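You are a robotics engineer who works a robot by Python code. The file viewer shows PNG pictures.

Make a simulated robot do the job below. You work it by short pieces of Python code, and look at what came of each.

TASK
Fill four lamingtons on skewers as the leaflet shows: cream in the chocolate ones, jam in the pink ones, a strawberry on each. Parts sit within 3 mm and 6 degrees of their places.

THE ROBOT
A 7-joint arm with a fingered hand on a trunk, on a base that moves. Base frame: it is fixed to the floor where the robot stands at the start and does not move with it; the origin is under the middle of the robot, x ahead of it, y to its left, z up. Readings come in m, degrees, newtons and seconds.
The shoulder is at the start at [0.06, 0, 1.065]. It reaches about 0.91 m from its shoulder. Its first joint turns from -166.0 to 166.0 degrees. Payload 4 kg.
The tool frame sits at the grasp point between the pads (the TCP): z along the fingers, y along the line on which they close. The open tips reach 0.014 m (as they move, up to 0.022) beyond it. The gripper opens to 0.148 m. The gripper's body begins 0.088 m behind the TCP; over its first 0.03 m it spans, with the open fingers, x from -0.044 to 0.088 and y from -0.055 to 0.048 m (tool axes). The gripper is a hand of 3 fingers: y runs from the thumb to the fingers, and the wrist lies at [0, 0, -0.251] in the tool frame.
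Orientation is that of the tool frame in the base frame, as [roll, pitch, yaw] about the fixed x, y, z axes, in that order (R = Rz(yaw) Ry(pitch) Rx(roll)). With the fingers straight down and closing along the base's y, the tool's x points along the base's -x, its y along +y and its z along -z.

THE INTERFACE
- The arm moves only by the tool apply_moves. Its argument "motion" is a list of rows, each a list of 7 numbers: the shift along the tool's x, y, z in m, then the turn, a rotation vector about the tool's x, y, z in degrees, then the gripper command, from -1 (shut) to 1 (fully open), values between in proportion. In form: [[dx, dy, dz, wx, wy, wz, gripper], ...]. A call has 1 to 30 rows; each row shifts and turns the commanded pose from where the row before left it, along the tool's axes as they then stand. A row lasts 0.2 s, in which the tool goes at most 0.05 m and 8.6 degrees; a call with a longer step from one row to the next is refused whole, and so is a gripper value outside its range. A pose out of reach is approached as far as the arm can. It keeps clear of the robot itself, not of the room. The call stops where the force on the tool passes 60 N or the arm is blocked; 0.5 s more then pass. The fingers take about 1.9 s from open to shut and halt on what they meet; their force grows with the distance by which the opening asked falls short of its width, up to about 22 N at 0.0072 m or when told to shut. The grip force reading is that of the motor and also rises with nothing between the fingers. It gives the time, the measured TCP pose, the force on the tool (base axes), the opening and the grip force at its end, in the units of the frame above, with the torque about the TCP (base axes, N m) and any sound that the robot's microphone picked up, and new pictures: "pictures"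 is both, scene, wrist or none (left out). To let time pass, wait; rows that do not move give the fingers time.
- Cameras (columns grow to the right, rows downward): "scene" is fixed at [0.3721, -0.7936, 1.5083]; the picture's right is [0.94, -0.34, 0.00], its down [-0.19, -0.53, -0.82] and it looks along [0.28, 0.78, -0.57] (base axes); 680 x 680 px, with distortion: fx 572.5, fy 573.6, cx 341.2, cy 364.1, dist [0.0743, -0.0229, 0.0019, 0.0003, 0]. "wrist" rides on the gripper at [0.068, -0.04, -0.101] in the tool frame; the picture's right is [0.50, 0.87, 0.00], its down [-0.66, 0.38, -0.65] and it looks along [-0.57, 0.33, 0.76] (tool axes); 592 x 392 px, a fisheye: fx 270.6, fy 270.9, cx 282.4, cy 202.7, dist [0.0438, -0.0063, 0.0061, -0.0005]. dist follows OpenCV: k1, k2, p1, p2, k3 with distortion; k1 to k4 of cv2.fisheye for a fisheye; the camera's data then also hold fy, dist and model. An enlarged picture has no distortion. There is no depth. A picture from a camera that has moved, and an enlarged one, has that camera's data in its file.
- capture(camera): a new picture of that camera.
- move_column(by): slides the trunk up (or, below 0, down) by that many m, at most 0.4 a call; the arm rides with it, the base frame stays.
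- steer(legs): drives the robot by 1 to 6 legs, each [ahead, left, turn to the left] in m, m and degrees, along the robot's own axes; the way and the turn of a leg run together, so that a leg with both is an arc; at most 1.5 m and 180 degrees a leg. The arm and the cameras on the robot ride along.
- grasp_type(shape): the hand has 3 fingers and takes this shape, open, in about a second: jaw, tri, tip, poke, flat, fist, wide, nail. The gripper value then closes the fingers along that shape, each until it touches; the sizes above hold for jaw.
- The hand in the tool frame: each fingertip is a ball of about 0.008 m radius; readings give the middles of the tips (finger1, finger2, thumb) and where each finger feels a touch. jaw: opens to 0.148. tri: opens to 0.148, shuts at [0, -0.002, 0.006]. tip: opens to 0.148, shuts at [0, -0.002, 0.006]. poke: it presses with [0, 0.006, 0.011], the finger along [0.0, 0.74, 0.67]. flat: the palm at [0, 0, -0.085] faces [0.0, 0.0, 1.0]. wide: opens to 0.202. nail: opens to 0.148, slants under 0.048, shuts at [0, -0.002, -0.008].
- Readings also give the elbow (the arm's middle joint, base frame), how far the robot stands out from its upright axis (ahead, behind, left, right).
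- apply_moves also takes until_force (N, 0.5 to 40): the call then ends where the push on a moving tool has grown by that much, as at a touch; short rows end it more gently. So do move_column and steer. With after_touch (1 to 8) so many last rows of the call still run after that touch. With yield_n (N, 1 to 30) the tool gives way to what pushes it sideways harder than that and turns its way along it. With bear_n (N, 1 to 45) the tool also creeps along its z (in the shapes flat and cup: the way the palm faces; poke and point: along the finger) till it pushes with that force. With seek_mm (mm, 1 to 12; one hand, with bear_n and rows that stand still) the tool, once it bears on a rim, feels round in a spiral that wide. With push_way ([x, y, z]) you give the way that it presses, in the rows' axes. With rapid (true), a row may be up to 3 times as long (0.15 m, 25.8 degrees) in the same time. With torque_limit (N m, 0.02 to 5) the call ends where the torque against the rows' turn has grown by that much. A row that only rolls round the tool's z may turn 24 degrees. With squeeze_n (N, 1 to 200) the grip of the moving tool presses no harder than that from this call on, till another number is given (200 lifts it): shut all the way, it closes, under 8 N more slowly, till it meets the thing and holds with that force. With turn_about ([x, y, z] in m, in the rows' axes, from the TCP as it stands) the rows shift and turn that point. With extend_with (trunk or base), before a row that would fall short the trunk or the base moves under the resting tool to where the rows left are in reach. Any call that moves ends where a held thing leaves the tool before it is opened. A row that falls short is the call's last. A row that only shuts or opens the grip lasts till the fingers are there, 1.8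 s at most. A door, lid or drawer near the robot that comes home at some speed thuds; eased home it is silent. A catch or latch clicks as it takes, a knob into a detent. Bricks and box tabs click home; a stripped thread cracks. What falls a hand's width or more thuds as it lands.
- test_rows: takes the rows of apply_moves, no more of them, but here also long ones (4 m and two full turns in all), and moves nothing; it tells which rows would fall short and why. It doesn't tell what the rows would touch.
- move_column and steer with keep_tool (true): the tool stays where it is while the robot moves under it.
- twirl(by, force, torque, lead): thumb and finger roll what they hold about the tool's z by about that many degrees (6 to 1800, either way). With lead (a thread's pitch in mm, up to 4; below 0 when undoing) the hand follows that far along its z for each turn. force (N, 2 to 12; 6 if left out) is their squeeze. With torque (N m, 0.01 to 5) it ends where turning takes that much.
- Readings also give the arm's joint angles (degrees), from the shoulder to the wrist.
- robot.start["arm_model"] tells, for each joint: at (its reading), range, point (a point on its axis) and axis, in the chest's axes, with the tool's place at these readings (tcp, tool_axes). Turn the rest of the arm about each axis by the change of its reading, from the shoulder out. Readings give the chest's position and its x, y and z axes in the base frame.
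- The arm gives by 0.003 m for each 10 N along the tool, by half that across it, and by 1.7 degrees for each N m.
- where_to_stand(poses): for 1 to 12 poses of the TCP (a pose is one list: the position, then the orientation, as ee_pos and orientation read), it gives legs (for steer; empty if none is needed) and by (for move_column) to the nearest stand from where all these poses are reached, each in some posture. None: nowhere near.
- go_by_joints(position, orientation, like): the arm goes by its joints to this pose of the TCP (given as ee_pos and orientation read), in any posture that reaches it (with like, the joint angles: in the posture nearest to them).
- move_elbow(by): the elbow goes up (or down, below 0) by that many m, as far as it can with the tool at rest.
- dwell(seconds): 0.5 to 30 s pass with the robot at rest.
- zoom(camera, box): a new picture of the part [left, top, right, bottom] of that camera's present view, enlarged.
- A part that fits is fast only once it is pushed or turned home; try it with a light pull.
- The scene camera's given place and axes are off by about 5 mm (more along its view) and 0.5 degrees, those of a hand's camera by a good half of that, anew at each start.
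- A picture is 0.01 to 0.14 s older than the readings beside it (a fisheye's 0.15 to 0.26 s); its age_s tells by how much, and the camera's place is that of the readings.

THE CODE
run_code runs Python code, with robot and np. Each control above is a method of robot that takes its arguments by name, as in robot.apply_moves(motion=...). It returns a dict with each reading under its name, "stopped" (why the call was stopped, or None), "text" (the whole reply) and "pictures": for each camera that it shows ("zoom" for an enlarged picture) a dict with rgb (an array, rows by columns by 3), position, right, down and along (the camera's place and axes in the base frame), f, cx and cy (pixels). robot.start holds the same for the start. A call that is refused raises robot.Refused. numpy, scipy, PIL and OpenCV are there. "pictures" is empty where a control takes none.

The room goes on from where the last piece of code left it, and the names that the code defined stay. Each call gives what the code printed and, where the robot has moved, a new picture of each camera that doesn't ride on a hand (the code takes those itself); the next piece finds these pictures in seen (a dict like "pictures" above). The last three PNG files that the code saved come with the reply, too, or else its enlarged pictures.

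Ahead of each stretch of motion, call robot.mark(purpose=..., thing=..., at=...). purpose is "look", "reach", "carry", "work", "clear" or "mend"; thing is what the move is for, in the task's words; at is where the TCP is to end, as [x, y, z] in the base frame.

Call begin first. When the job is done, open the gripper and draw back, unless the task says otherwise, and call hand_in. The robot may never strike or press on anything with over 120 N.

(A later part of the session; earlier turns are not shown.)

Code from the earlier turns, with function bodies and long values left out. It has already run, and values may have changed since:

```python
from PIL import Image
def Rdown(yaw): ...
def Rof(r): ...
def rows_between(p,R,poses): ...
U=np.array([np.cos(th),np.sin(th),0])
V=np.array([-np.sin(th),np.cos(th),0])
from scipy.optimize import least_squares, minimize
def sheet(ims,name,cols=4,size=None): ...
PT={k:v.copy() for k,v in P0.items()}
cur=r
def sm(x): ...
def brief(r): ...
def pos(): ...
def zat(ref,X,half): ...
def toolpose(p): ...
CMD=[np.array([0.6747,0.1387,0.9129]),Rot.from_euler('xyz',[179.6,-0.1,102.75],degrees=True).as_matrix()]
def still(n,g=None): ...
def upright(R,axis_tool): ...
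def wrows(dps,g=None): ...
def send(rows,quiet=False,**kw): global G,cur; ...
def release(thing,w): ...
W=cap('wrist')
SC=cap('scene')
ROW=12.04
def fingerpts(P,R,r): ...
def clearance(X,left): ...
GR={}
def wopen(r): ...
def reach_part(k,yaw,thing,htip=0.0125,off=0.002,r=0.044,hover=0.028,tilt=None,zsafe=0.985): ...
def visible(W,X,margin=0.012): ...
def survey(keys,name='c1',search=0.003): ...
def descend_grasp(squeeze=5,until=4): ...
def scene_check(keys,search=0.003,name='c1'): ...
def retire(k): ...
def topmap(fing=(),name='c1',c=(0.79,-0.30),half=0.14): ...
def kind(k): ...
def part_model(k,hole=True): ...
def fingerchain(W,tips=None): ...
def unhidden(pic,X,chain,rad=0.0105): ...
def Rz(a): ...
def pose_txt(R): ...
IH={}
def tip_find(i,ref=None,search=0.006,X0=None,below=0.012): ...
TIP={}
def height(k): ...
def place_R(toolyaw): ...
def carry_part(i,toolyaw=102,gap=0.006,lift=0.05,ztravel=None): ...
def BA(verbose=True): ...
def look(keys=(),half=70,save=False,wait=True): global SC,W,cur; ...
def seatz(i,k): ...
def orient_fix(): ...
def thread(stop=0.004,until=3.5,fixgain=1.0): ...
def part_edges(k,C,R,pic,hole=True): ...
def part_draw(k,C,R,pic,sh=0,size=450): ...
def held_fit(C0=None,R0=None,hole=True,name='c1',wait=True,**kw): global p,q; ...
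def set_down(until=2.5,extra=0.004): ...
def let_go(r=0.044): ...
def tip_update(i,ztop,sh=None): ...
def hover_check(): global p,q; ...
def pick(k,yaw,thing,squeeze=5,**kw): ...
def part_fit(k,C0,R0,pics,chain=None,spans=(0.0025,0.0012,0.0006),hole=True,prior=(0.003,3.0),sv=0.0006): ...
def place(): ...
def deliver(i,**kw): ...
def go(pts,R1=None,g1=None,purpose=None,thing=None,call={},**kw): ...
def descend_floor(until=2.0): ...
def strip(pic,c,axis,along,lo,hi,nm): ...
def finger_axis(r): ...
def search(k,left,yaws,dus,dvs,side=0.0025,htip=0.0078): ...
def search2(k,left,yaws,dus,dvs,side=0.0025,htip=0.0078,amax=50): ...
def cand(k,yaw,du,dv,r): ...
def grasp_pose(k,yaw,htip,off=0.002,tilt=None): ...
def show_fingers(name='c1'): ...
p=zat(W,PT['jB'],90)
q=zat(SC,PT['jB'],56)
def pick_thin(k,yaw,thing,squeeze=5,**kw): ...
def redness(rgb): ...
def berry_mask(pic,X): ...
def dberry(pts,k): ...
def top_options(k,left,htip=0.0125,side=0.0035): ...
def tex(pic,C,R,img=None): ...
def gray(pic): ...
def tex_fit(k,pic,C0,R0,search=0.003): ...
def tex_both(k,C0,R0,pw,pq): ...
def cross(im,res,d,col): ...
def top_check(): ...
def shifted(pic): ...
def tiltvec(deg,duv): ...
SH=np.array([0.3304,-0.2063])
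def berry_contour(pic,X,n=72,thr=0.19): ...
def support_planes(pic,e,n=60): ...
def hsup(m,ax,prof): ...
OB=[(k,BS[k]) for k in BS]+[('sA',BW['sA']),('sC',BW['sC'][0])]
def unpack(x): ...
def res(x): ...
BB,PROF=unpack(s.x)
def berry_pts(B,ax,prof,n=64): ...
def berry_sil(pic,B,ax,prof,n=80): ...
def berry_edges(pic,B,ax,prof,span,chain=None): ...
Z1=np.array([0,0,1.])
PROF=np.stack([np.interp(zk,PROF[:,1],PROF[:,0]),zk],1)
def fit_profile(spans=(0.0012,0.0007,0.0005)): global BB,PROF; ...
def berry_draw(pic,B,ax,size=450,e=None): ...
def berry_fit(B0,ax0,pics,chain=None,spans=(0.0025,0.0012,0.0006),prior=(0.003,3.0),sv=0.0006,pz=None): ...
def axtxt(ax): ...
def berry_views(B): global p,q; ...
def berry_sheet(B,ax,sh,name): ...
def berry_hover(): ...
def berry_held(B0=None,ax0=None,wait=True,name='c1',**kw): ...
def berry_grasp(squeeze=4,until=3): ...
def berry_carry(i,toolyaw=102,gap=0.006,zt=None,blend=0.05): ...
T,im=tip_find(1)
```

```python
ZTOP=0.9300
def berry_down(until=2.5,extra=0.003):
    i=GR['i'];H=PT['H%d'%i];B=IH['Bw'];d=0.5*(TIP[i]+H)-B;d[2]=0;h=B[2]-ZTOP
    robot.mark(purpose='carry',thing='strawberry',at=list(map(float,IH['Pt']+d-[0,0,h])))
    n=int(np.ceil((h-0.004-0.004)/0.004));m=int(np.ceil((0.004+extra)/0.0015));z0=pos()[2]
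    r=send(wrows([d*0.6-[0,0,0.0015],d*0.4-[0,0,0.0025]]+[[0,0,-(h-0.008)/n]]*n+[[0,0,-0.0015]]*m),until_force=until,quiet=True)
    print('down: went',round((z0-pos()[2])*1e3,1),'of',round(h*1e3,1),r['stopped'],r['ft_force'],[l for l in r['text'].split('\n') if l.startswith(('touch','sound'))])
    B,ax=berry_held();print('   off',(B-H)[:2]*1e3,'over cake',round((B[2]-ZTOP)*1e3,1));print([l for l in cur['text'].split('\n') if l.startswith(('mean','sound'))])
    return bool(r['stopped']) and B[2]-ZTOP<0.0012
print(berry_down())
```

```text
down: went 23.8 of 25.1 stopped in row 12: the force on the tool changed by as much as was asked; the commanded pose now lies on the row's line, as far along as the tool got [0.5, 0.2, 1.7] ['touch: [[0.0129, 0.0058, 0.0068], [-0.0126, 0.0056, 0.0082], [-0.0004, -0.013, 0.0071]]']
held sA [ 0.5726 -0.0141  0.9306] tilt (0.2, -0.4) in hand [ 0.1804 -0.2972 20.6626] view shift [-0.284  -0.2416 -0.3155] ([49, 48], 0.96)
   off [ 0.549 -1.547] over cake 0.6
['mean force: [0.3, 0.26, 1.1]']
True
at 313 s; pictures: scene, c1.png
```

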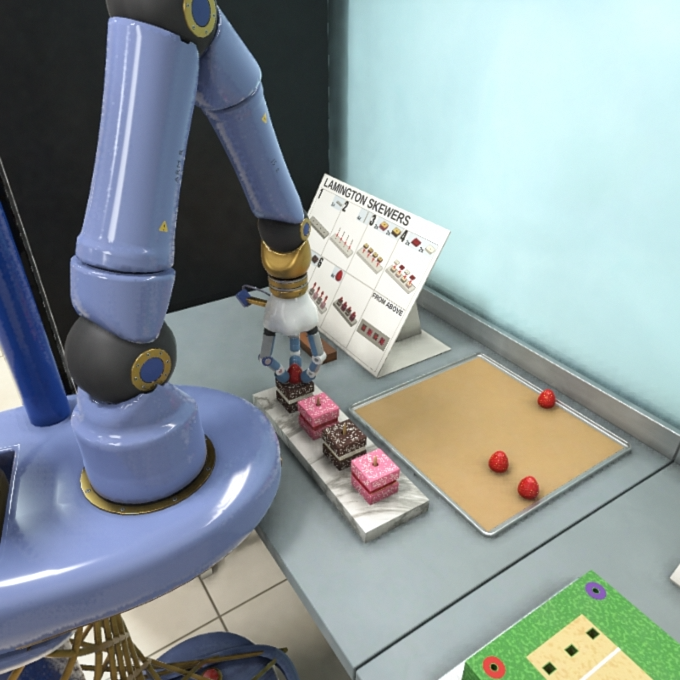

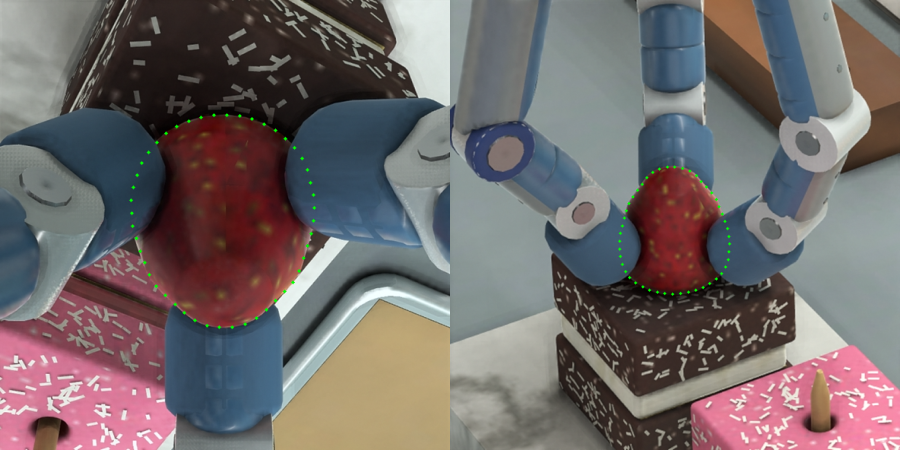

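```python
TOPS={1:'cTB',2:'pTB',3:'cTA',4:'pTA'}
def rel_check(name='c3'):
    i=GR['i'];k=TOPS[i];H=PT['H%d'%i];C0=np.array([H[0],H[1],ZTOP]);B=IH['Bw'];pp=zat(W,C0,100);qq=zat(SC,C0,56)
    ch=np.vstack([fingerchain(W)]+[B+[0.005*np.cos(a),0.005*np.sin(a),zz] for a in np.arange(6)*1.047 for zz in (0.007,0.015)]+[B+[0,0,0.024]])
    C,R,sh,info=part_fit(k,C0,Rz(ROW),[pp,qq],ch,hole=False,prior=(0.002,1.0),spans=(0.002,0.001,0.0006))
    print('top off',(C-C0)*1e3,pose_txt(R),'shift',sh*1e3,info,'| berry - top',(B-C)*1e3);sheet([part_draw(k,C,R,x,sh) for x in (pp,qq)],name)
rel_check()
berry_held(wait=False);print((IH['Bw']-PT['H1'])*1e3, pos(), CMD[0])
```

```text
top off [-0.1631 -0.2793  0.1671] yaw -0.1 tilt (-0.1, -0.0) shift [ 0.3987 -0.1047  0.0139] ([18, 19], 0.97) | berry - top [ 0.7121 -1.2676  0.4033]
held sA [ 0.5725 -0.0141  0.9306] tilt (0.4, -0.3) in hand [ 0.1817 -0.3388 20.6501] view shift [-0.2826 -0.2534 -0.3314] ([49, 48], 0.97)
[ 0.5092 -1.5658 47.1379] [ 0.5729 -0.0142  0.9511] [ 0.5713 -0.0133  0.9519]
at 313 s; pictures: c3.png, c1.png
```

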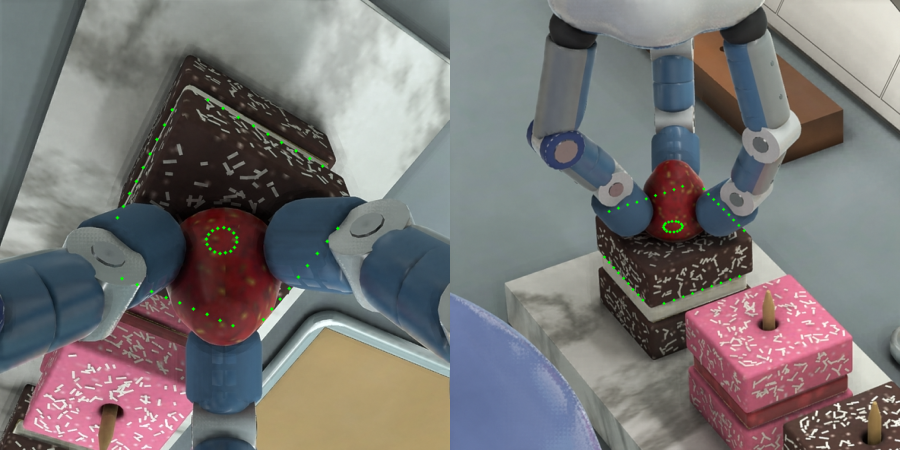

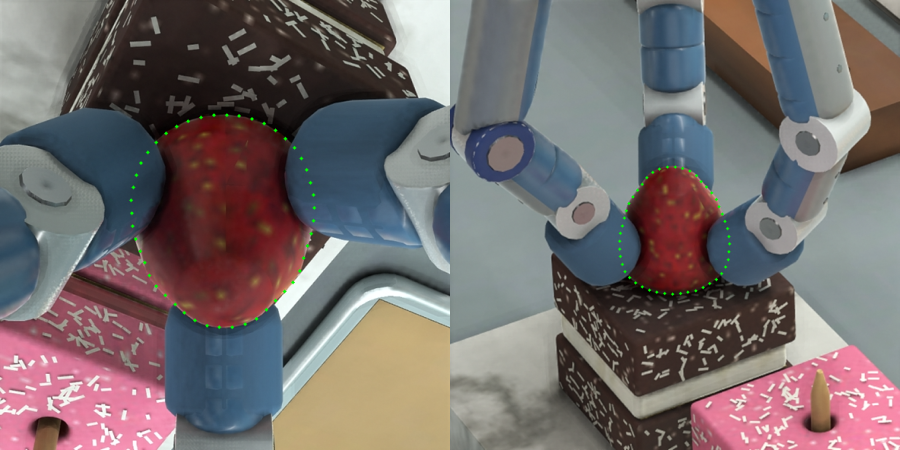

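```python
BPL={}
def berry_letgo(nudge=True,r=0.031):
    i=GR['i'];k=GR['k'];H=PT['H%d'%i];d=H-IH['Bw'];d[2]=0
    if nudge and np.linalg.norm(d)>0.0012:
        robot.mark(purpose='carry',thing='strawberry',at=list(map(float,IH['Pt']+d*0.75)))
        send(wrows([d*0.75+[0,0,0.0002]]),quiet=True);IH['Bw']=IH['Bw']+d*0.7
    release('strawberry',wopen(r));B0=IH['Bw'].copy();B0[2]=ZTOP+0.0003
    B,ax=berry_held(B0,Z1,wait=False,prior=(0.002,3.0),spans=(0.002,0.001,0.0006));BPL[i]=(k,B,ax)
    print('PLACED',k,'on',i,'off',(B-H)[:2]*1e3,'over cake',round((B[2]-ZTOP)*1e3,1),axtxt(ax));rel_check()
berry_letgo()
```

```text
held sA [ 0.5718 -0.0135  0.9308] tilt (0.4, 0.5) in hand [ 0.0863 -0.5105 20.2474] view shift [ 0.1262 -0.624  -0.6015] ([80, 80], 0.94)
PLACED sA on 1 off [-0.2687 -1.008 ] over cake 0.8 tilt (0.4, 0.5)
top off [-0.3475 -0.0737  0.317 ] yaw 0.1 tilt (0.2, -0.3) shift [ 0.4405 -0.4032 -0.3583] ([22, 20], 1.0) | berry - top [ 0.0788 -0.9343  0.4645]
at 315 s; pictures: scene, c1.png, c3.png
```

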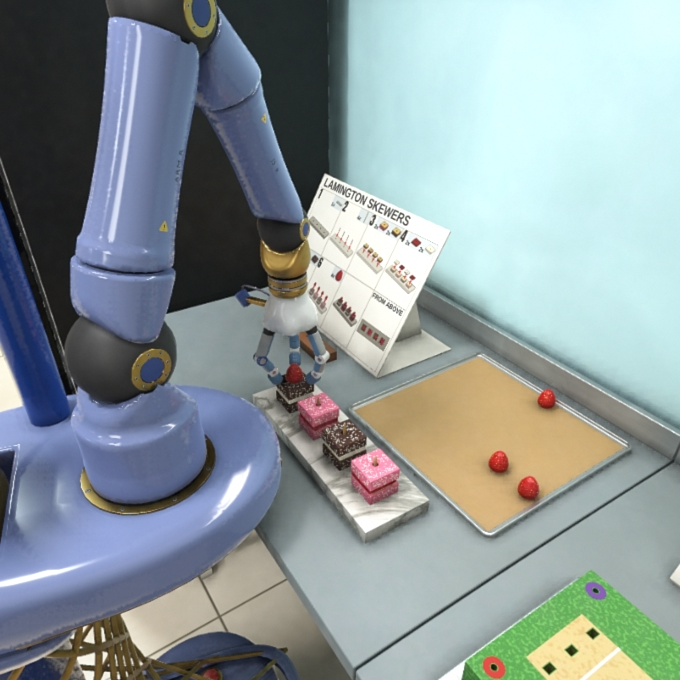

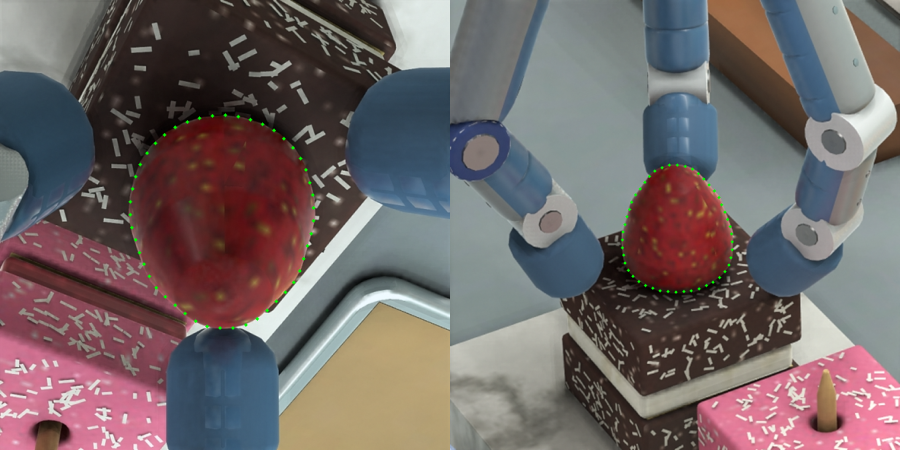

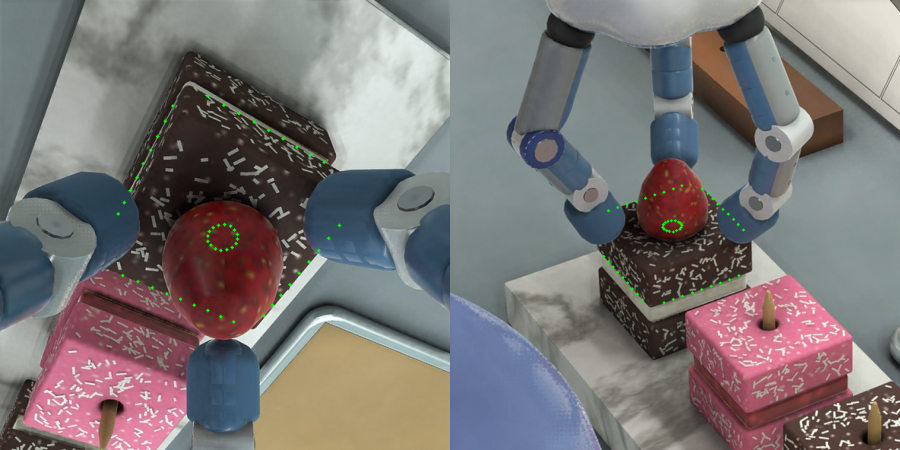

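```python
d_=BB['sD'][:2]-SH;tv=tiltvec(3.5,(-(d_@U[:2]),-(d_@V[:2])))
P,R=grasp_pose('sD',102,0.0125,0.0,tv);P2=PT['H2']+[0,0,0.046+0.0185]
print('wrist',np.linalg.norm((P+R@[0,0,-0.251])[:2]-SH),np.linalg.norm((P2+R@[0,0,-0.251])[:2]-SH))
t=robot.test_rows(motion=rows_between(CMD[0],CMD[1],[(CMD[0]+[0,0,0.05],CMD[1],0),(P+[0,0,0.09],R,0),(P,R,0),(P+[0,0,0.11],R,0),(P2+[0,0,0.045],R,0),(P2-[0,0,0.004],R,0)]))['text'].split('\n')[0];print(t)
if 'every row' in t:
    reach_part('sD',102,'strawberry',htip=0.0125,off=0.0,r=0.031,hover=0.027,tilt=tv,zsafe=0.995)
    berry_hover()
```

```text
wrist 0.6529774828773502 0.2685008711507409
every row is in reach
16 rows: every row is in reach
t 318.8 pos [0.996, -0.1485, 0.9107] ori [176.3, 0.5, 101.8] F [0.3, 0.4, 0.3] T [0.01, 0.0, 0.0] w 0.0454 gf 0.1 stop None
   q [-3.8, 72.9, 3.7, 33.9, -3.7, 69.6, -5.9] elbow [0.6617, -0.1821, 1.2195] chest z 1.1559 tips [[0.0267, 0.0154, 0.0058], [-0.0265, 0.0153, 0.0061], [-0.0008, -0.0309, 0.006]]
   | joints allow a turn about the tool's z of: [190.0, -170.0]
   err [-0.0787 -1.3408  0.2112] [-0.0302 -0.2368 -0.1854]
hover sD fit - map [-0.087  -0.1739  0.1534] tilt (-0.0, 0.1) shift [ 0.3903 -0.2665 -0.2428] ([80, 63], 1.0)
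at 319 s; pictures: scene, c2.png
```

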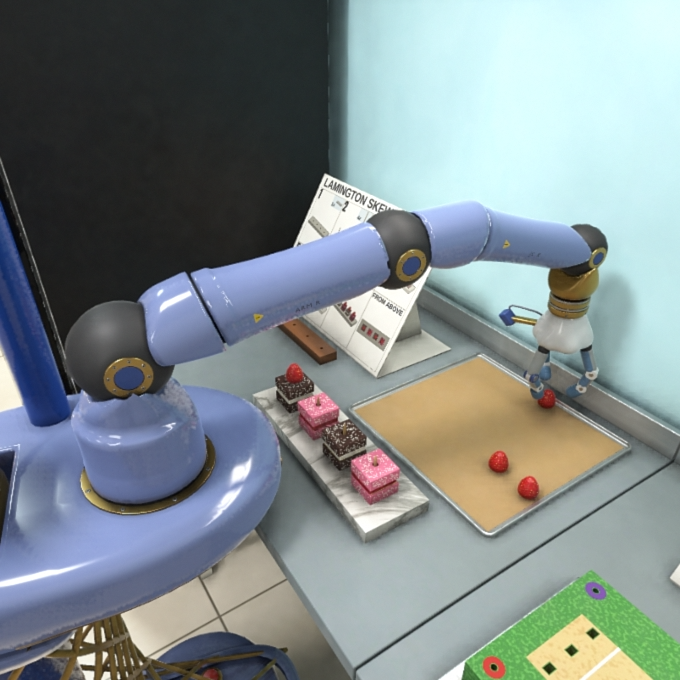

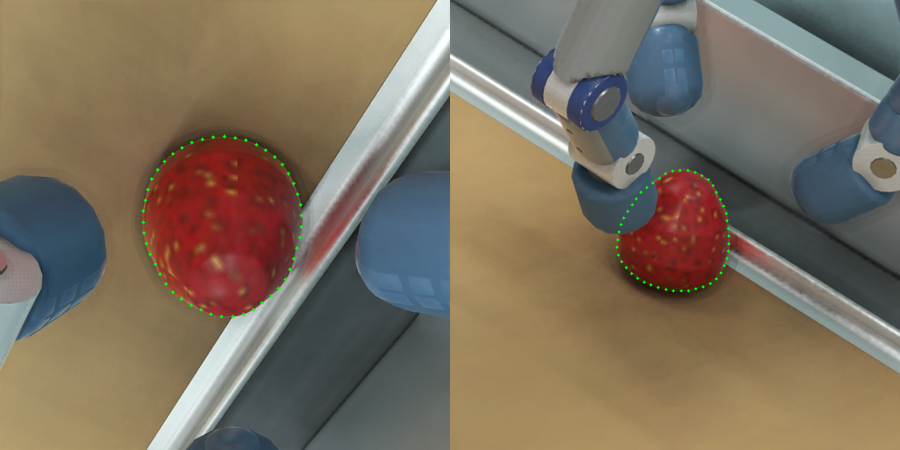

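```python
berry_grasp()
```

```text
down by [ -1.8546   1.4387 -27.0901]
t 322.2 pos [0.9951, -0.1478, 0.8831] ori [176.3, 0.5, 101.8] F [-0.3, 0.6, 1.3] T [0.03, -0.01, 0.0] w 0.0248 gf 4.7 stop None
   q [-3.9, 74.6, 3.6, 35.3, -3.7, 66.4, -5.7] elbow [0.6629, -0.1818, 1.2067] chest z 1.1559 tips [[0.018, 0.009, 0.0056], [-0.0172, 0.0108, 0.0062], [0.0004, -0.021, 0.0058]]
   | mean force: [0.01, 0.16, 0.15]
   | touch: [[0.013, 0.0063, 0.0071], [-0.0128, 0.0054, 0.0081], [0.0014, -0.015, 0.0077]]
   | joints allow a turn about the tool's z of: [190.0, -170.0]
   err [ 0.9034 -1.6102 -0.3727] [-0.0302 -0.2368 -0.1854]
held sD [ 0.9955 -0.1474  0.8653] tilt (-0.3, 0.7) in hand [ 0.2106 -1.0731 18.3152] view shift [-0.2403  0.1252  0.0177] ([51, 45], 1.0)
at 322 s; pictures: scene, c1.png
```

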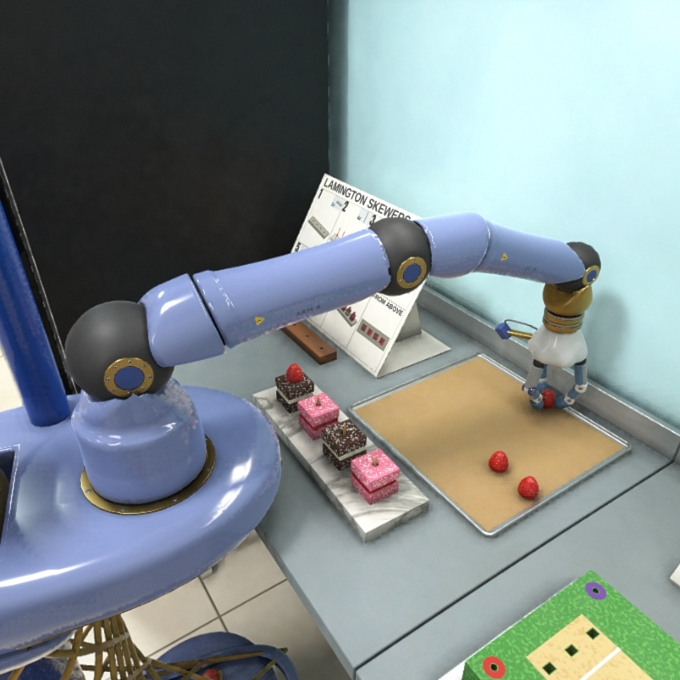

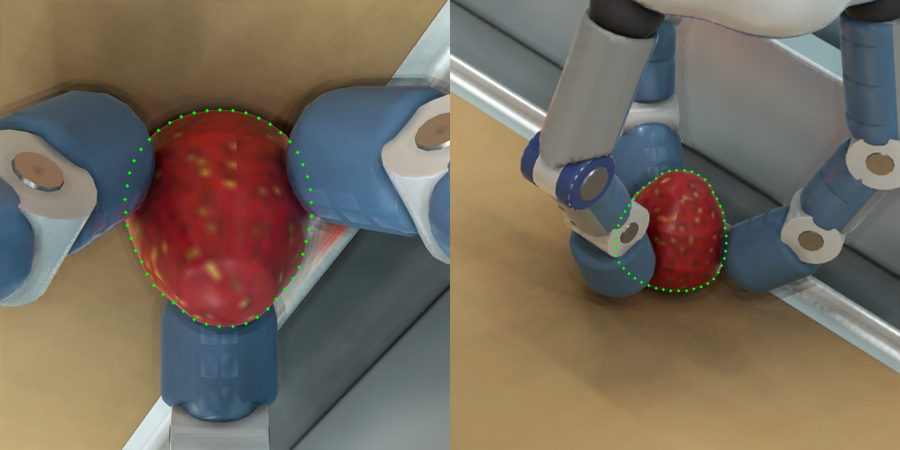

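```python
def berry_thread(stop=0.005,until=2.5):
    i=GR['i'];H=PT['H%d'%i];B=IH['Bw'];d=0.5*(TIP[i]+H)-B;d[2]=0;h=B[2]-ZTOP-stop
    if np.linalg.norm(d)>0.004 or B[2]-TIP[i][2]<0.003 or IH['axw'][2]<np.cos(np.radians(3.5)):raise RuntimeError('check before threading')
    robot.mark(purpose='carry',thing='strawberry',at=list(map(float,IH['Pt']+d-[0,0,h+stop])))
    n=int(np.ceil((h-0.004)/0.0045));r=send(wrows([d*0.6-[0,0,0.0015],d*0.4-[0,0,0.0025]]+[[0,0,-(h-0.004)/n]]*n),until_force=until,quiet=True)
    B,ax=berry_held();print('   off',(B-H)[:2]*1e3,'over cake',round((B[2]-ZTOP)*1e3,1),r['stopped'])
    if r['stopped']:raise RuntimeError('touch while threading')
def berry_seat(until=2.5,extra=0.004):
    i=GR['i'];H=PT['H%d'%i];B=IH['Bw'];d=H-B;d[2]=0;h=B[2]-ZTOP
    if np.linalg.norm(d)<0.0005:d*=0
    n=int(np.ceil((h+extra-0.002)/0.0015));z0=pos()[2]
    r=send(wrows([d*0.6-[0,0,0.001],d*0.4-[0,0,0.001]]+[[0,0,-0.0015]]*n),until_force=until,quiet=True)
    print('seat: went',round((z0-pos()[2])*1e3,1),'of',round(h*1e3,1),r['stopped'] and r['stopped'][:18],r['ft_force'],[l for l in r['text'].split('\n') if l.startswith(('touch','sound'))])
    if not(r['stopped'] and z0-pos()[2]>h-0.0025):raise RuntimeError('not seated')
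    IH['Bw']=pos()+Rof(cur)@IH['B']
def berry_deliver(i,**kw):
    T,im=tip_find(i);print('tip check',(T-TIP[i])*1e3)
    IH['ax']=IH['Rt'].T@(0.5*(IH['axw']+Z1));IH['ax']/=np.linalg.norm(IH['ax'])
    berry_carry(i,**kw);berry_thread();berry_seat();berry_letgo(nudge=False)
berry_deliver(2,blend=0.07)
```

```text
tip check [-0.3347 -1.9733 -0.5523]
17 rows: every row is in reach
t 326.1 pos [0.5893, -0.0907, 0.9724] ori [176.2, 0.3, 101.8] F [0.1, 0.2, -1.0] T [0.02, -0.02, -0.06] w 0.0258 gf 4.1 stop None
   q [-17.7, 6.8, 7.5, 143.6, -4.5, 26.1, 17.4] elbow [0.401, -0.178, 1.4845] chest z 1.1559 tips [[0.0171, 0.0103, 0.0058], [-0.0172, 0.0108, 0.0062], [-0.0008, -0.0195, 0.0061]]
   | touch: [[0.0132, 0.0068, 0.0068], [-0.0132, 0.0064, 0.007], [-0.0006, -0.0152, 0.0068]]
   | joints allow a turn about the tool's z of: [160.0, -250.0]
   err [0.5302 0.486  0.0802] [-0.1811 -0.1562 -0.1967]
held sD [ 0.5894 -0.0904  0.9543] tilt (-1.0, 0.4) in hand [ 0.541  -0.9238 18.3761] view shift [ 0.1562 -0.03    0.0209] ([48, 48], 0.97)
   hole - tip [0.5896 0.6351 6.2845]
held sD [ 0.5886 -0.091   0.9352] tilt (-1.2, -0.4) in hand [ 0.4954 -1.2866 17.8088] view shift [ 0.2402 -0.088   0.2186] ([51, 46], 0.96)
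   off [-0.0543 -0.2879] over cake 5.2 None
seat: went 5.2 of 5.2 stopped in row 6:  [-0.4, -0.5, 0.3] ['touch: [[0.0132, 0.0061, 0.0074], [-0.012, 0.0072, 0.0071], [0.0005, -0.014, 0.0072]]']
held sD [ 0.5883 -0.0904  0.9305] tilt (0.1, 0.4) in hand [ 0.6198 -1.2737 17.8029] view shift [ 0.1873 -0.0905  0.075 ] ([80, 80], 0.96)
PLACED sD on 2 off [-0.3387  0.2669] over cake 0.5 tilt (0.1, 0.4)
top off [0.2653 0.4912 0.2591] yaw 0.2 tilt (0.1, -0.6) shift [ 0.2268 -0.2649 -0.1768] ([20, 20], 1.0) | berry - top [-0.604  -0.2243  0.2436]
at 332 s; pictures: scene, c1.png, c3.png
```

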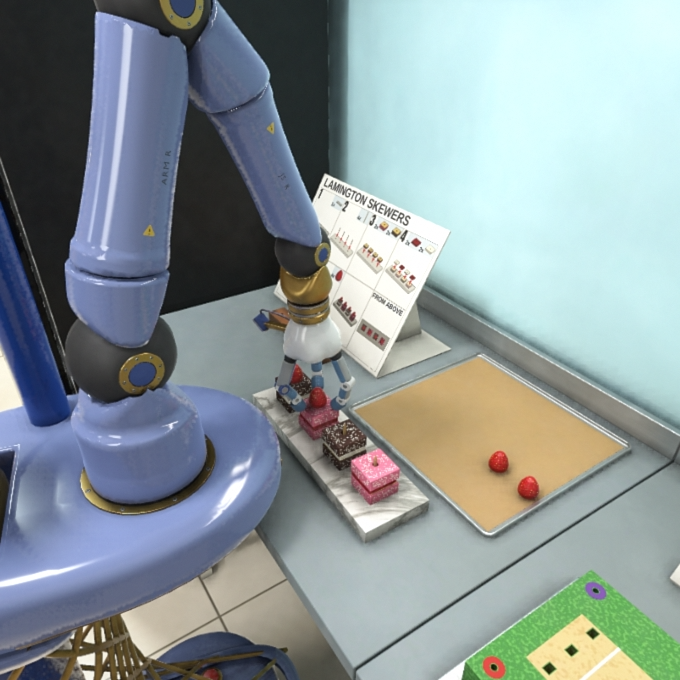

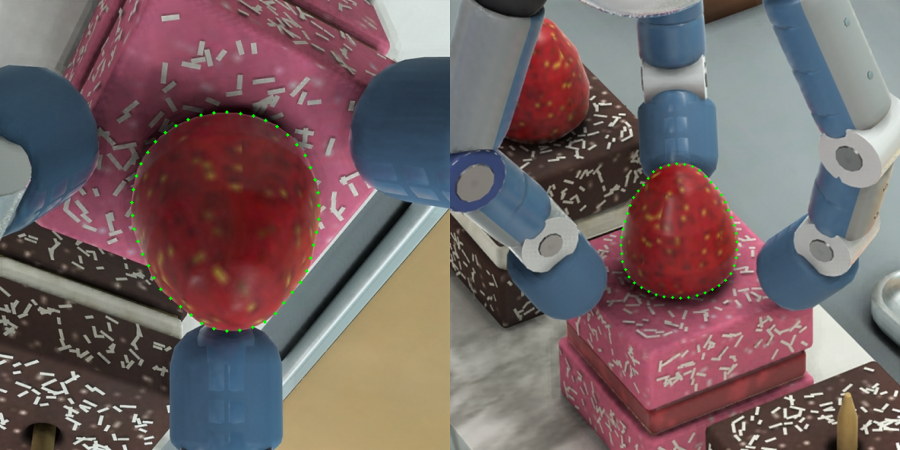

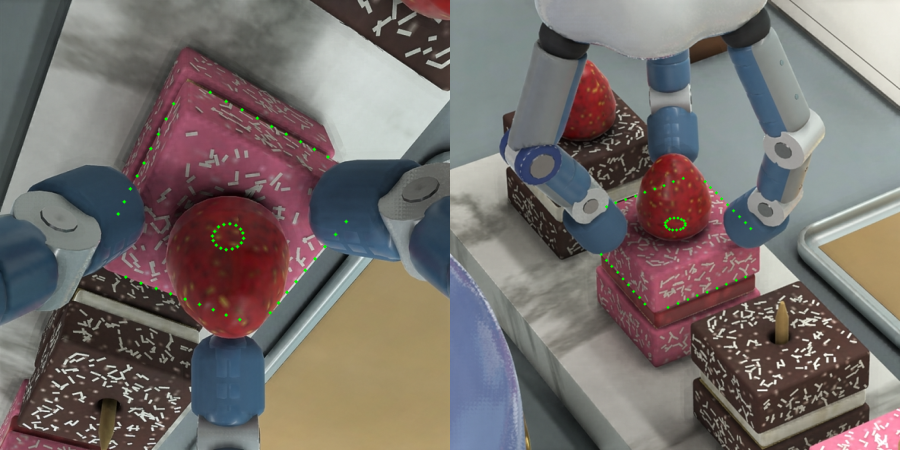

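```python
reach_part('sB',102,'strawberry',htip=0.012,off=0.0,r=0.031,hover=0.027,zsafe=0.995)
berry_hover();berry_grasp()
```

```text
12 rows: every row is in reach
t 334.6 pos [0.8279, -0.2579, 0.9113] ori [-179.9, 0.0, 101.9] F [-0.5, 0.5, 0.0] T [0.03, 0.02, -0.01] w 0.0454 gf 0.1 stop None
   q [5.8, 43.1, -0.2, 94.7, 0.3, 42.4, -18.2] elbow [0.5839, -0.2302, 1.3773] chest z 1.1559 tips [[0.0274, 0.0148, 0.007], [-0.0268, 0.0166, 0.006], [0.0005, -0.0307, 0.0065]]
   | joints allow a turn about the tool's z of: [230.0, -200.0]
   err [-0.3938 -2.1345  1.3   ] [-0.0207  0.0978 -0.1   ]
hover sB fit - map [-0.214  -0.4561  0.408 ] tilt (-0.2, 0.1) shift [ 1.0204  0.1539 -0.8816] ([80, 66], 1.0)
down by [ -1.0258   0.9155 -27.577 ]
t 338.5 pos [0.8273, -0.2548, 0.8833] ori [-180.0, 0.0, 101.9] F [0.0, 0.2, 0.4] T [-0.01, 0.01, -0.01] w 0.0247 gf 2.7 stop None
   q [5.7, 46.0, -0.1, 95.0, 0.3, 39.0, -18.0] elbow [0.5969, -0.2309, 1.364] chest z 1.1559 tips [[0.0167, 0.0105, 0.006], [-0.0183, 0.0112, 0.0054], [-0.0002, -0.0205, 0.0062]]
   | mean force: [0.06, 0.17, 0.17]
   | touch: [[0.0109, 0.0082, 0.0068], [-0.013, 0.0081, 0.0079], [-0.0023, -0.0135, 0.0066]]
   | joints allow a turn about the tool's z of: [230.0, -200.0]
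   err [0.1698 0.7971 0.422 ] [-0.   0.  -0.1]
held sB [ 0.8279 -0.2563  0.8658] tilt (0.5, 0.2) in hand [-0.8704  0.4611 17.762 ] view shift [-0.132  -0.2062 -0.2652] ([52, 46], 1.0)
at 339 s; pictures: scene, c2.png, c1.png
```

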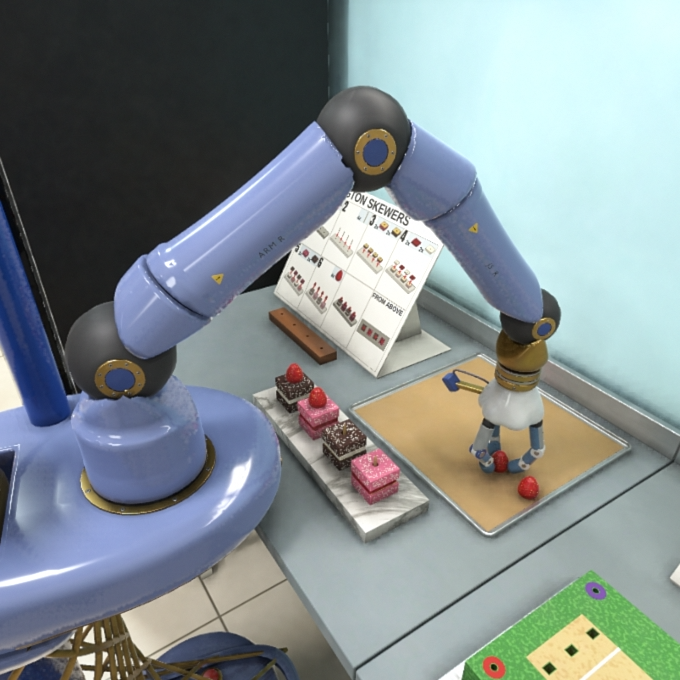

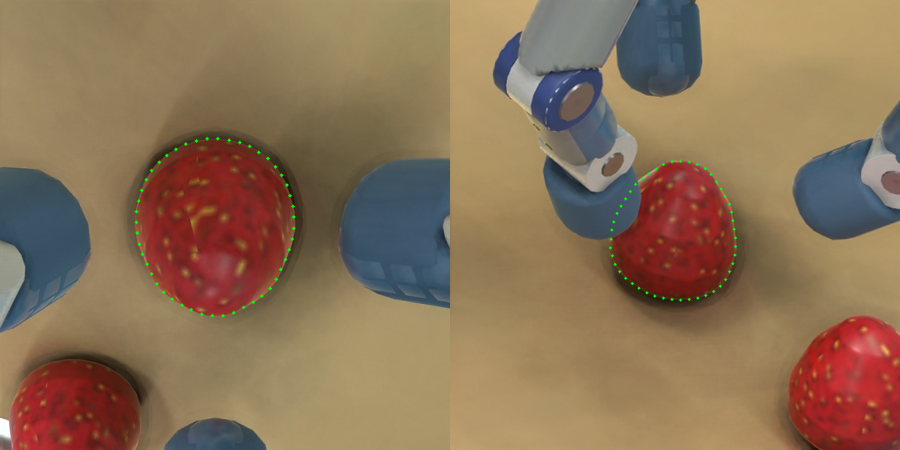

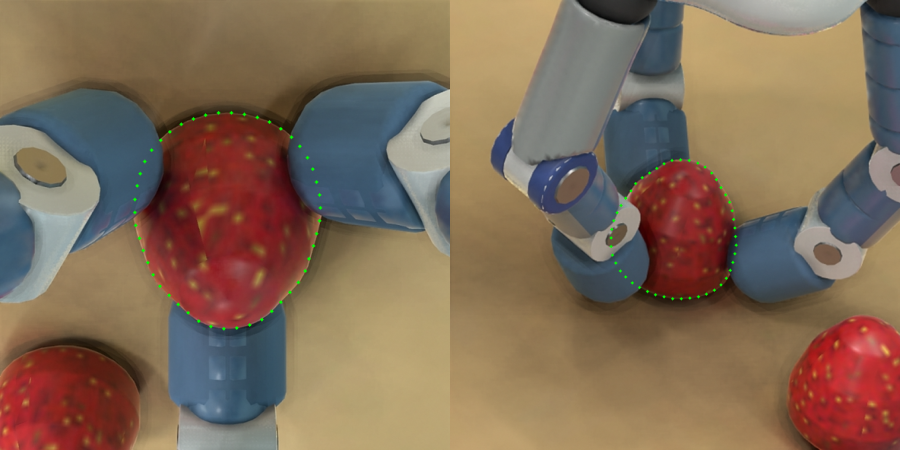

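```python
berry_deliver(3,blend=0.07)
```

```text
tip check [ 0.2606  1.8132 -0.5499]
13 rows: every row is in reach
t 341.6 pos [0.6038, -0.1674, 0.9725] ori [179.5, 0.2, 101.9] F [0.2, 0.0, 1.2] T [0.02, -0.01, 0.0] w 0.0255 gf 4.2 stop None
   q [-5.2, 7.6, 3.0, 142.3, -1.0, 29.7, -2.9] elbow [0.4116, -0.1997, 1.485] chest z 1.1559 tips [[0.0167, 0.0105, 0.006], [-0.018, 0.01, 0.0062], [0.0002, -0.0204, 0.0051]]
   | touch: [[0.0117, 0.0078, 0.007], [-0.0133, 0.0073, 0.0064], [-0.0025, -0.0136, 0.0069]]
   | joints allow a turn about the tool's z of: [240.0, -230.0]
   err [-0.9968  1.1468  0.757 ] [-0.2287 -0.2333 -0.1   ]
held sB [ 0.6054 -0.1681  0.954 ] tilt (-0.0, -0.6) in hand [-0.9621  0.637  18.1552] view shift [ 0.3448 -0.4069 -0.2235] ([51, 46], 0.93)
   hole - tip [-0.1323  1.138   6.0227]
held sB [ 0.6063 -0.1696  0.934 ] tilt (-0.4, -0.5) in hand [-0.9162  0.695  17.9993] view shift [ 0.204  -0.2428 -0.0371] ([52, 49], 0.98)
   off [ 0.9358 -0.699 ] over cake 4.0 None
seat: went 2.4 of 4.0 stopped in row 6:  [-0.5, 0.3, 1.0] ['touch: [[0.0109, 0.0078, 0.0067], [-0.0133, 0.0084, 0.0074], [-0.0019, -0.0138, 0.0069]]']
held sB [ 0.6054 -0.1699  0.931 ] tilt (-0.0, -0.3) in hand [-0.8103  0.4184 17.3619] view shift [ 0.244 -0.788 -0.487] ([80, 80], 0.95)
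PLACED sB on 3 off [ 0.0492 -0.9568] over cake 1.0 tilt (-0.0, -0.3)
top off [-0.6402  0.5255 -0.3842] yaw 0.0 tilt (0.1, -0.3) shift [-0.0135 -0.2807 -0.2592] ([20, 21], 0.93) | berry - top [ 0.6894 -1.4823  1.414 ]
at 347 s; pictures: scene, c1.png, c3.png
```

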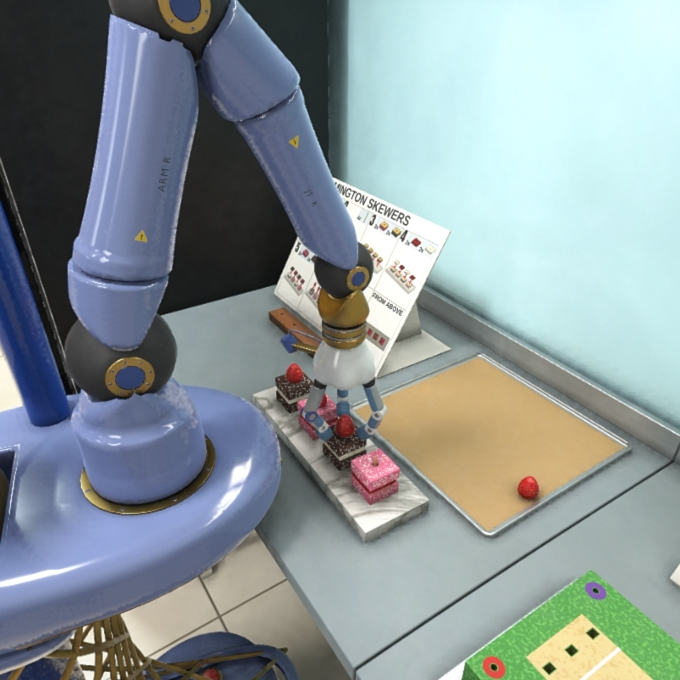

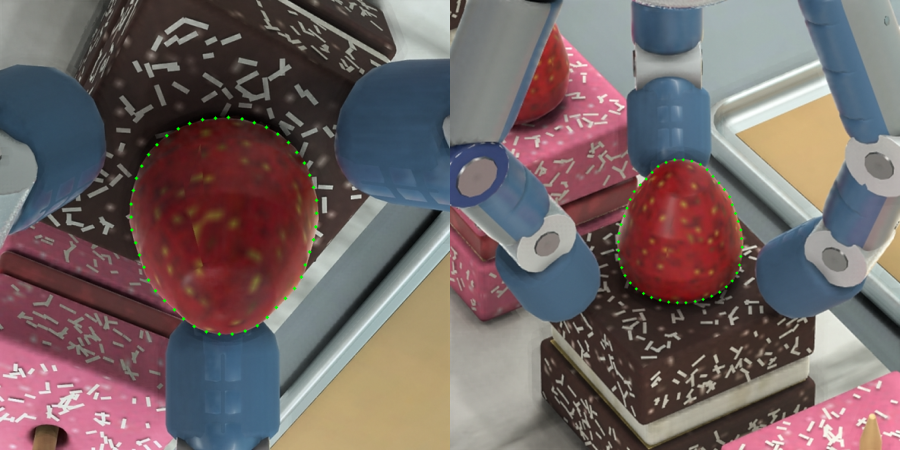

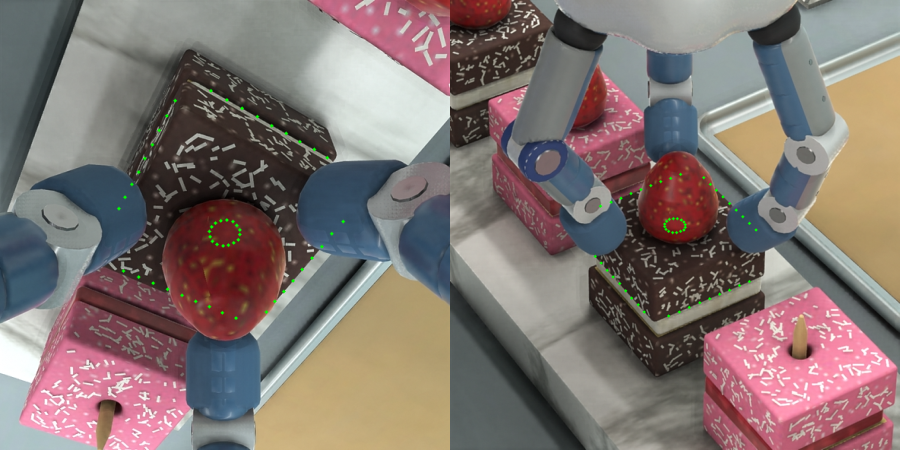

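```python
KEEP3=dict(p=p,q=q,W=W,SC=SC,chain=fingerchain(W),pp=zat(W,PT['H3']+[0,0,0.046],100),qq=zat(SC,PT['H3']+[0,0,0.046],56))
reach_part('sC',132,'strawberry',htip=0.0128,off=0.0,r=0.031,hover=0.027,zsafe=0.995)
berry_hover();berry_grasp()
```

```text
12 rows: every row is in reach
t 349.9 pos [0.8398, -0.3156, 0.9114] ori [180.0, -0.1, 131.6] F [0.1, 0.7, 0.4] T [-0.01, -0.01, 0.03] w 0.0474 gf 0.1 stop None
   q [14.5, 45.7, 3.3, 89.3, -3.4, 45.2, -51.4] elbow [0.5876, -0.2708, 1.3636] chest z 1.1559 tips [[0.0277, 0.0147, 0.0063], [-0.0263, 0.015, 0.0055], [0.0008, -0.031, 0.0052]]
   | joints allow a turn about the tool's z of: [270.0, -160.0]
   err [0.6371 0.5388 0.6   ] [ 0.0745  0.0667 -0.4   ]
hover sC fit - map [-0.3622 -0.3727  0.2975] tilt (0.1, 0.0) shift [ 0.4733 -0.0968 -0.899 ] ([80, 57], 0.98)
down by [ -1.7312  -0.6    -26.5674]
t 353.6 pos [0.8364, -0.3167, 0.8846] ori [180.0, -0.1, 131.6] F [-0.2, 0.5, 0.8] T [0.0, 0.02, 0.0] w 0.0261 gf 4.5 stop None
   q [14.6, 48.3, 3.2, 89.7, -3.6, 42.0, -51.4] elbow [0.5977, -0.2716, 1.3491] chest z 1.1559 tips [[0.0163, 0.0088, 0.0062], [-0.0174, 0.0102, 0.0051], [0.0009, -0.0206, 0.0048]]
   | mean force: [0.19, 0.31, 0.31]
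   | touch: [[0.0122, 0.005, 0.0075], [-0.0137, 0.0045, 0.0078], [-0.0003, -0.0155, 0.0074]]
   | joints allow a turn about the tool's z of: [270.0, -160.0]
   err [-1.2547 -0.1498  0.1574] [ 0.0745  0.0667 -0.4   ]
held sC [ 0.8373 -0.3176  0.8649] tilt (-0.1, -0.3) in hand [-0.1907 -0.7851 19.5349] view shift [ 0.8459 -0.6328  0.1686] ([49, 26], 0.99)
at 354 s; pictures: scene, c2.png, c1.png
```

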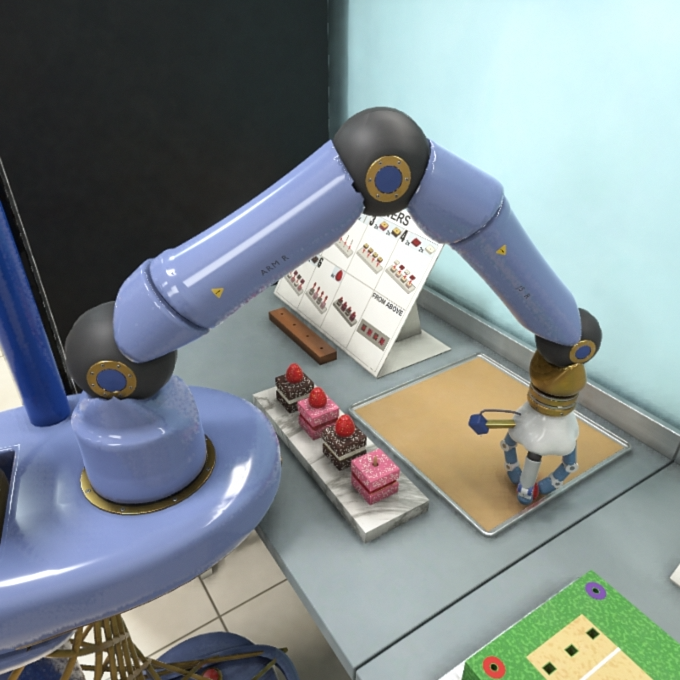

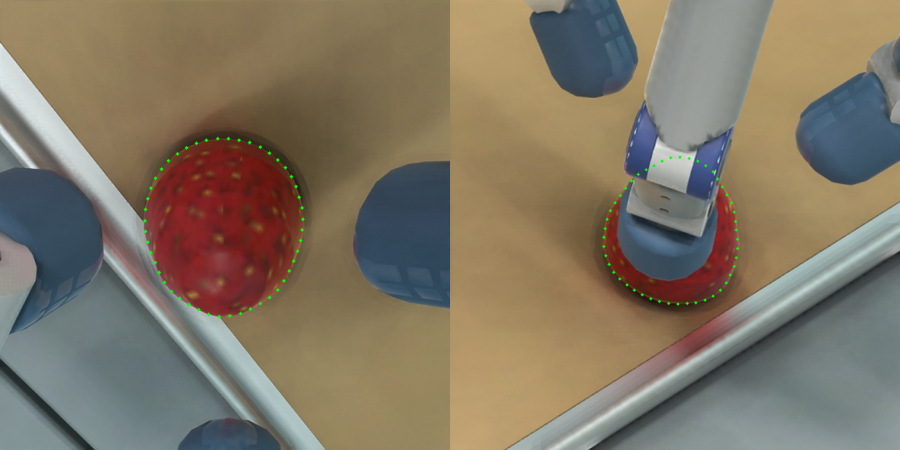

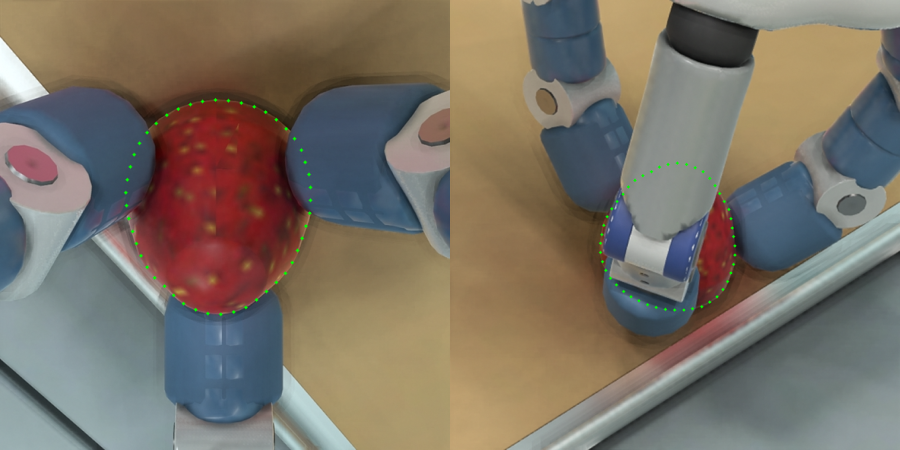

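```python
berry_deliver(4,blend=0.07)
```

```text
tip check [-0.6419 -1.6007 -0.5507]
12 rows: every row is in reach
t 356.4 pos [0.6235, -0.247, 0.9726] ori [-179.9, 0.5, 101.7] F [-0.3, 0.5, 0.2] T [0.05, -0.01, 0.02] w 0.0245 gf 4.7 stop None
   q [6.2, 10.1, -1.7, 138.2, -0.3, 31.5, -19.4] elbow [0.4242, -0.2161, 1.4803] chest z 1.1559 tips [[0.0163, 0.0088, 0.0062], [-0.0174, 0.0102, 0.0051], [-0.0002, -0.0196, 0.0057]]
   | touch: [[0.012, 0.0049, 0.0084], [-0.0118, 0.0053, 0.0071], [0.0001, -0.0148, 0.0076]]
   | joints allow a turn about the tool's z of: [260.0, -220.0]
   err [ 0.4336  0.1375 -0.8798] [-0.4125 -0.0955 -0.3   ]
held sC [ 0.6233 -0.2479  0.9527] tilt (-0.6, -0.3) in hand [-0.4175 -0.9004 20.2944] view shift [ 0.8635 -0.1413  0.1602] ([47, 47], 1.0)
   hole - tip [ 0.9764 -0.362   4.7173]
held sC [ 0.6212 -0.247   0.9355] tilt (0.5, -0.4) in hand [ 0.0343 -1.3897 19.8746] view shift [-0.0493 -0.0889  0.0356] ([48, 47], 1.0)
   off [-0.8757  0.2167] over cake 5.5 None
seat: went 4.7 of 5.5 stopped in row 6:  [-0.3, -1.0, 0.1] ['touch: [[0.0117, 0.0048, 0.0081], [-0.0132, 0.0048, 0.0063], [-0.0003, -0.0145, 0.0071]]']
held sC [ 0.6221 -0.2472  0.9304] tilt (0.4, -0.3) in hand [-0.2867 -1.5262 20.4084] view shift [ 1.1989 -0.3663  0.2122] ([80, 79], 0.96)
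PLACED sC on 4 off [-0.0258 -0.0699] over cake 0.4 tilt (0.4, -0.3)
top off [ 0.7362  0.1888 -0.2277] yaw 0.0 tilt (0.3, -0.3) shift [ 1.0441 -0.4596  0.0604] ([22, 22], 1.0) | berry - top [-0.762  -0.2587  0.6253]
at 362 s; pictures: scene, c1.png, c3.png
```

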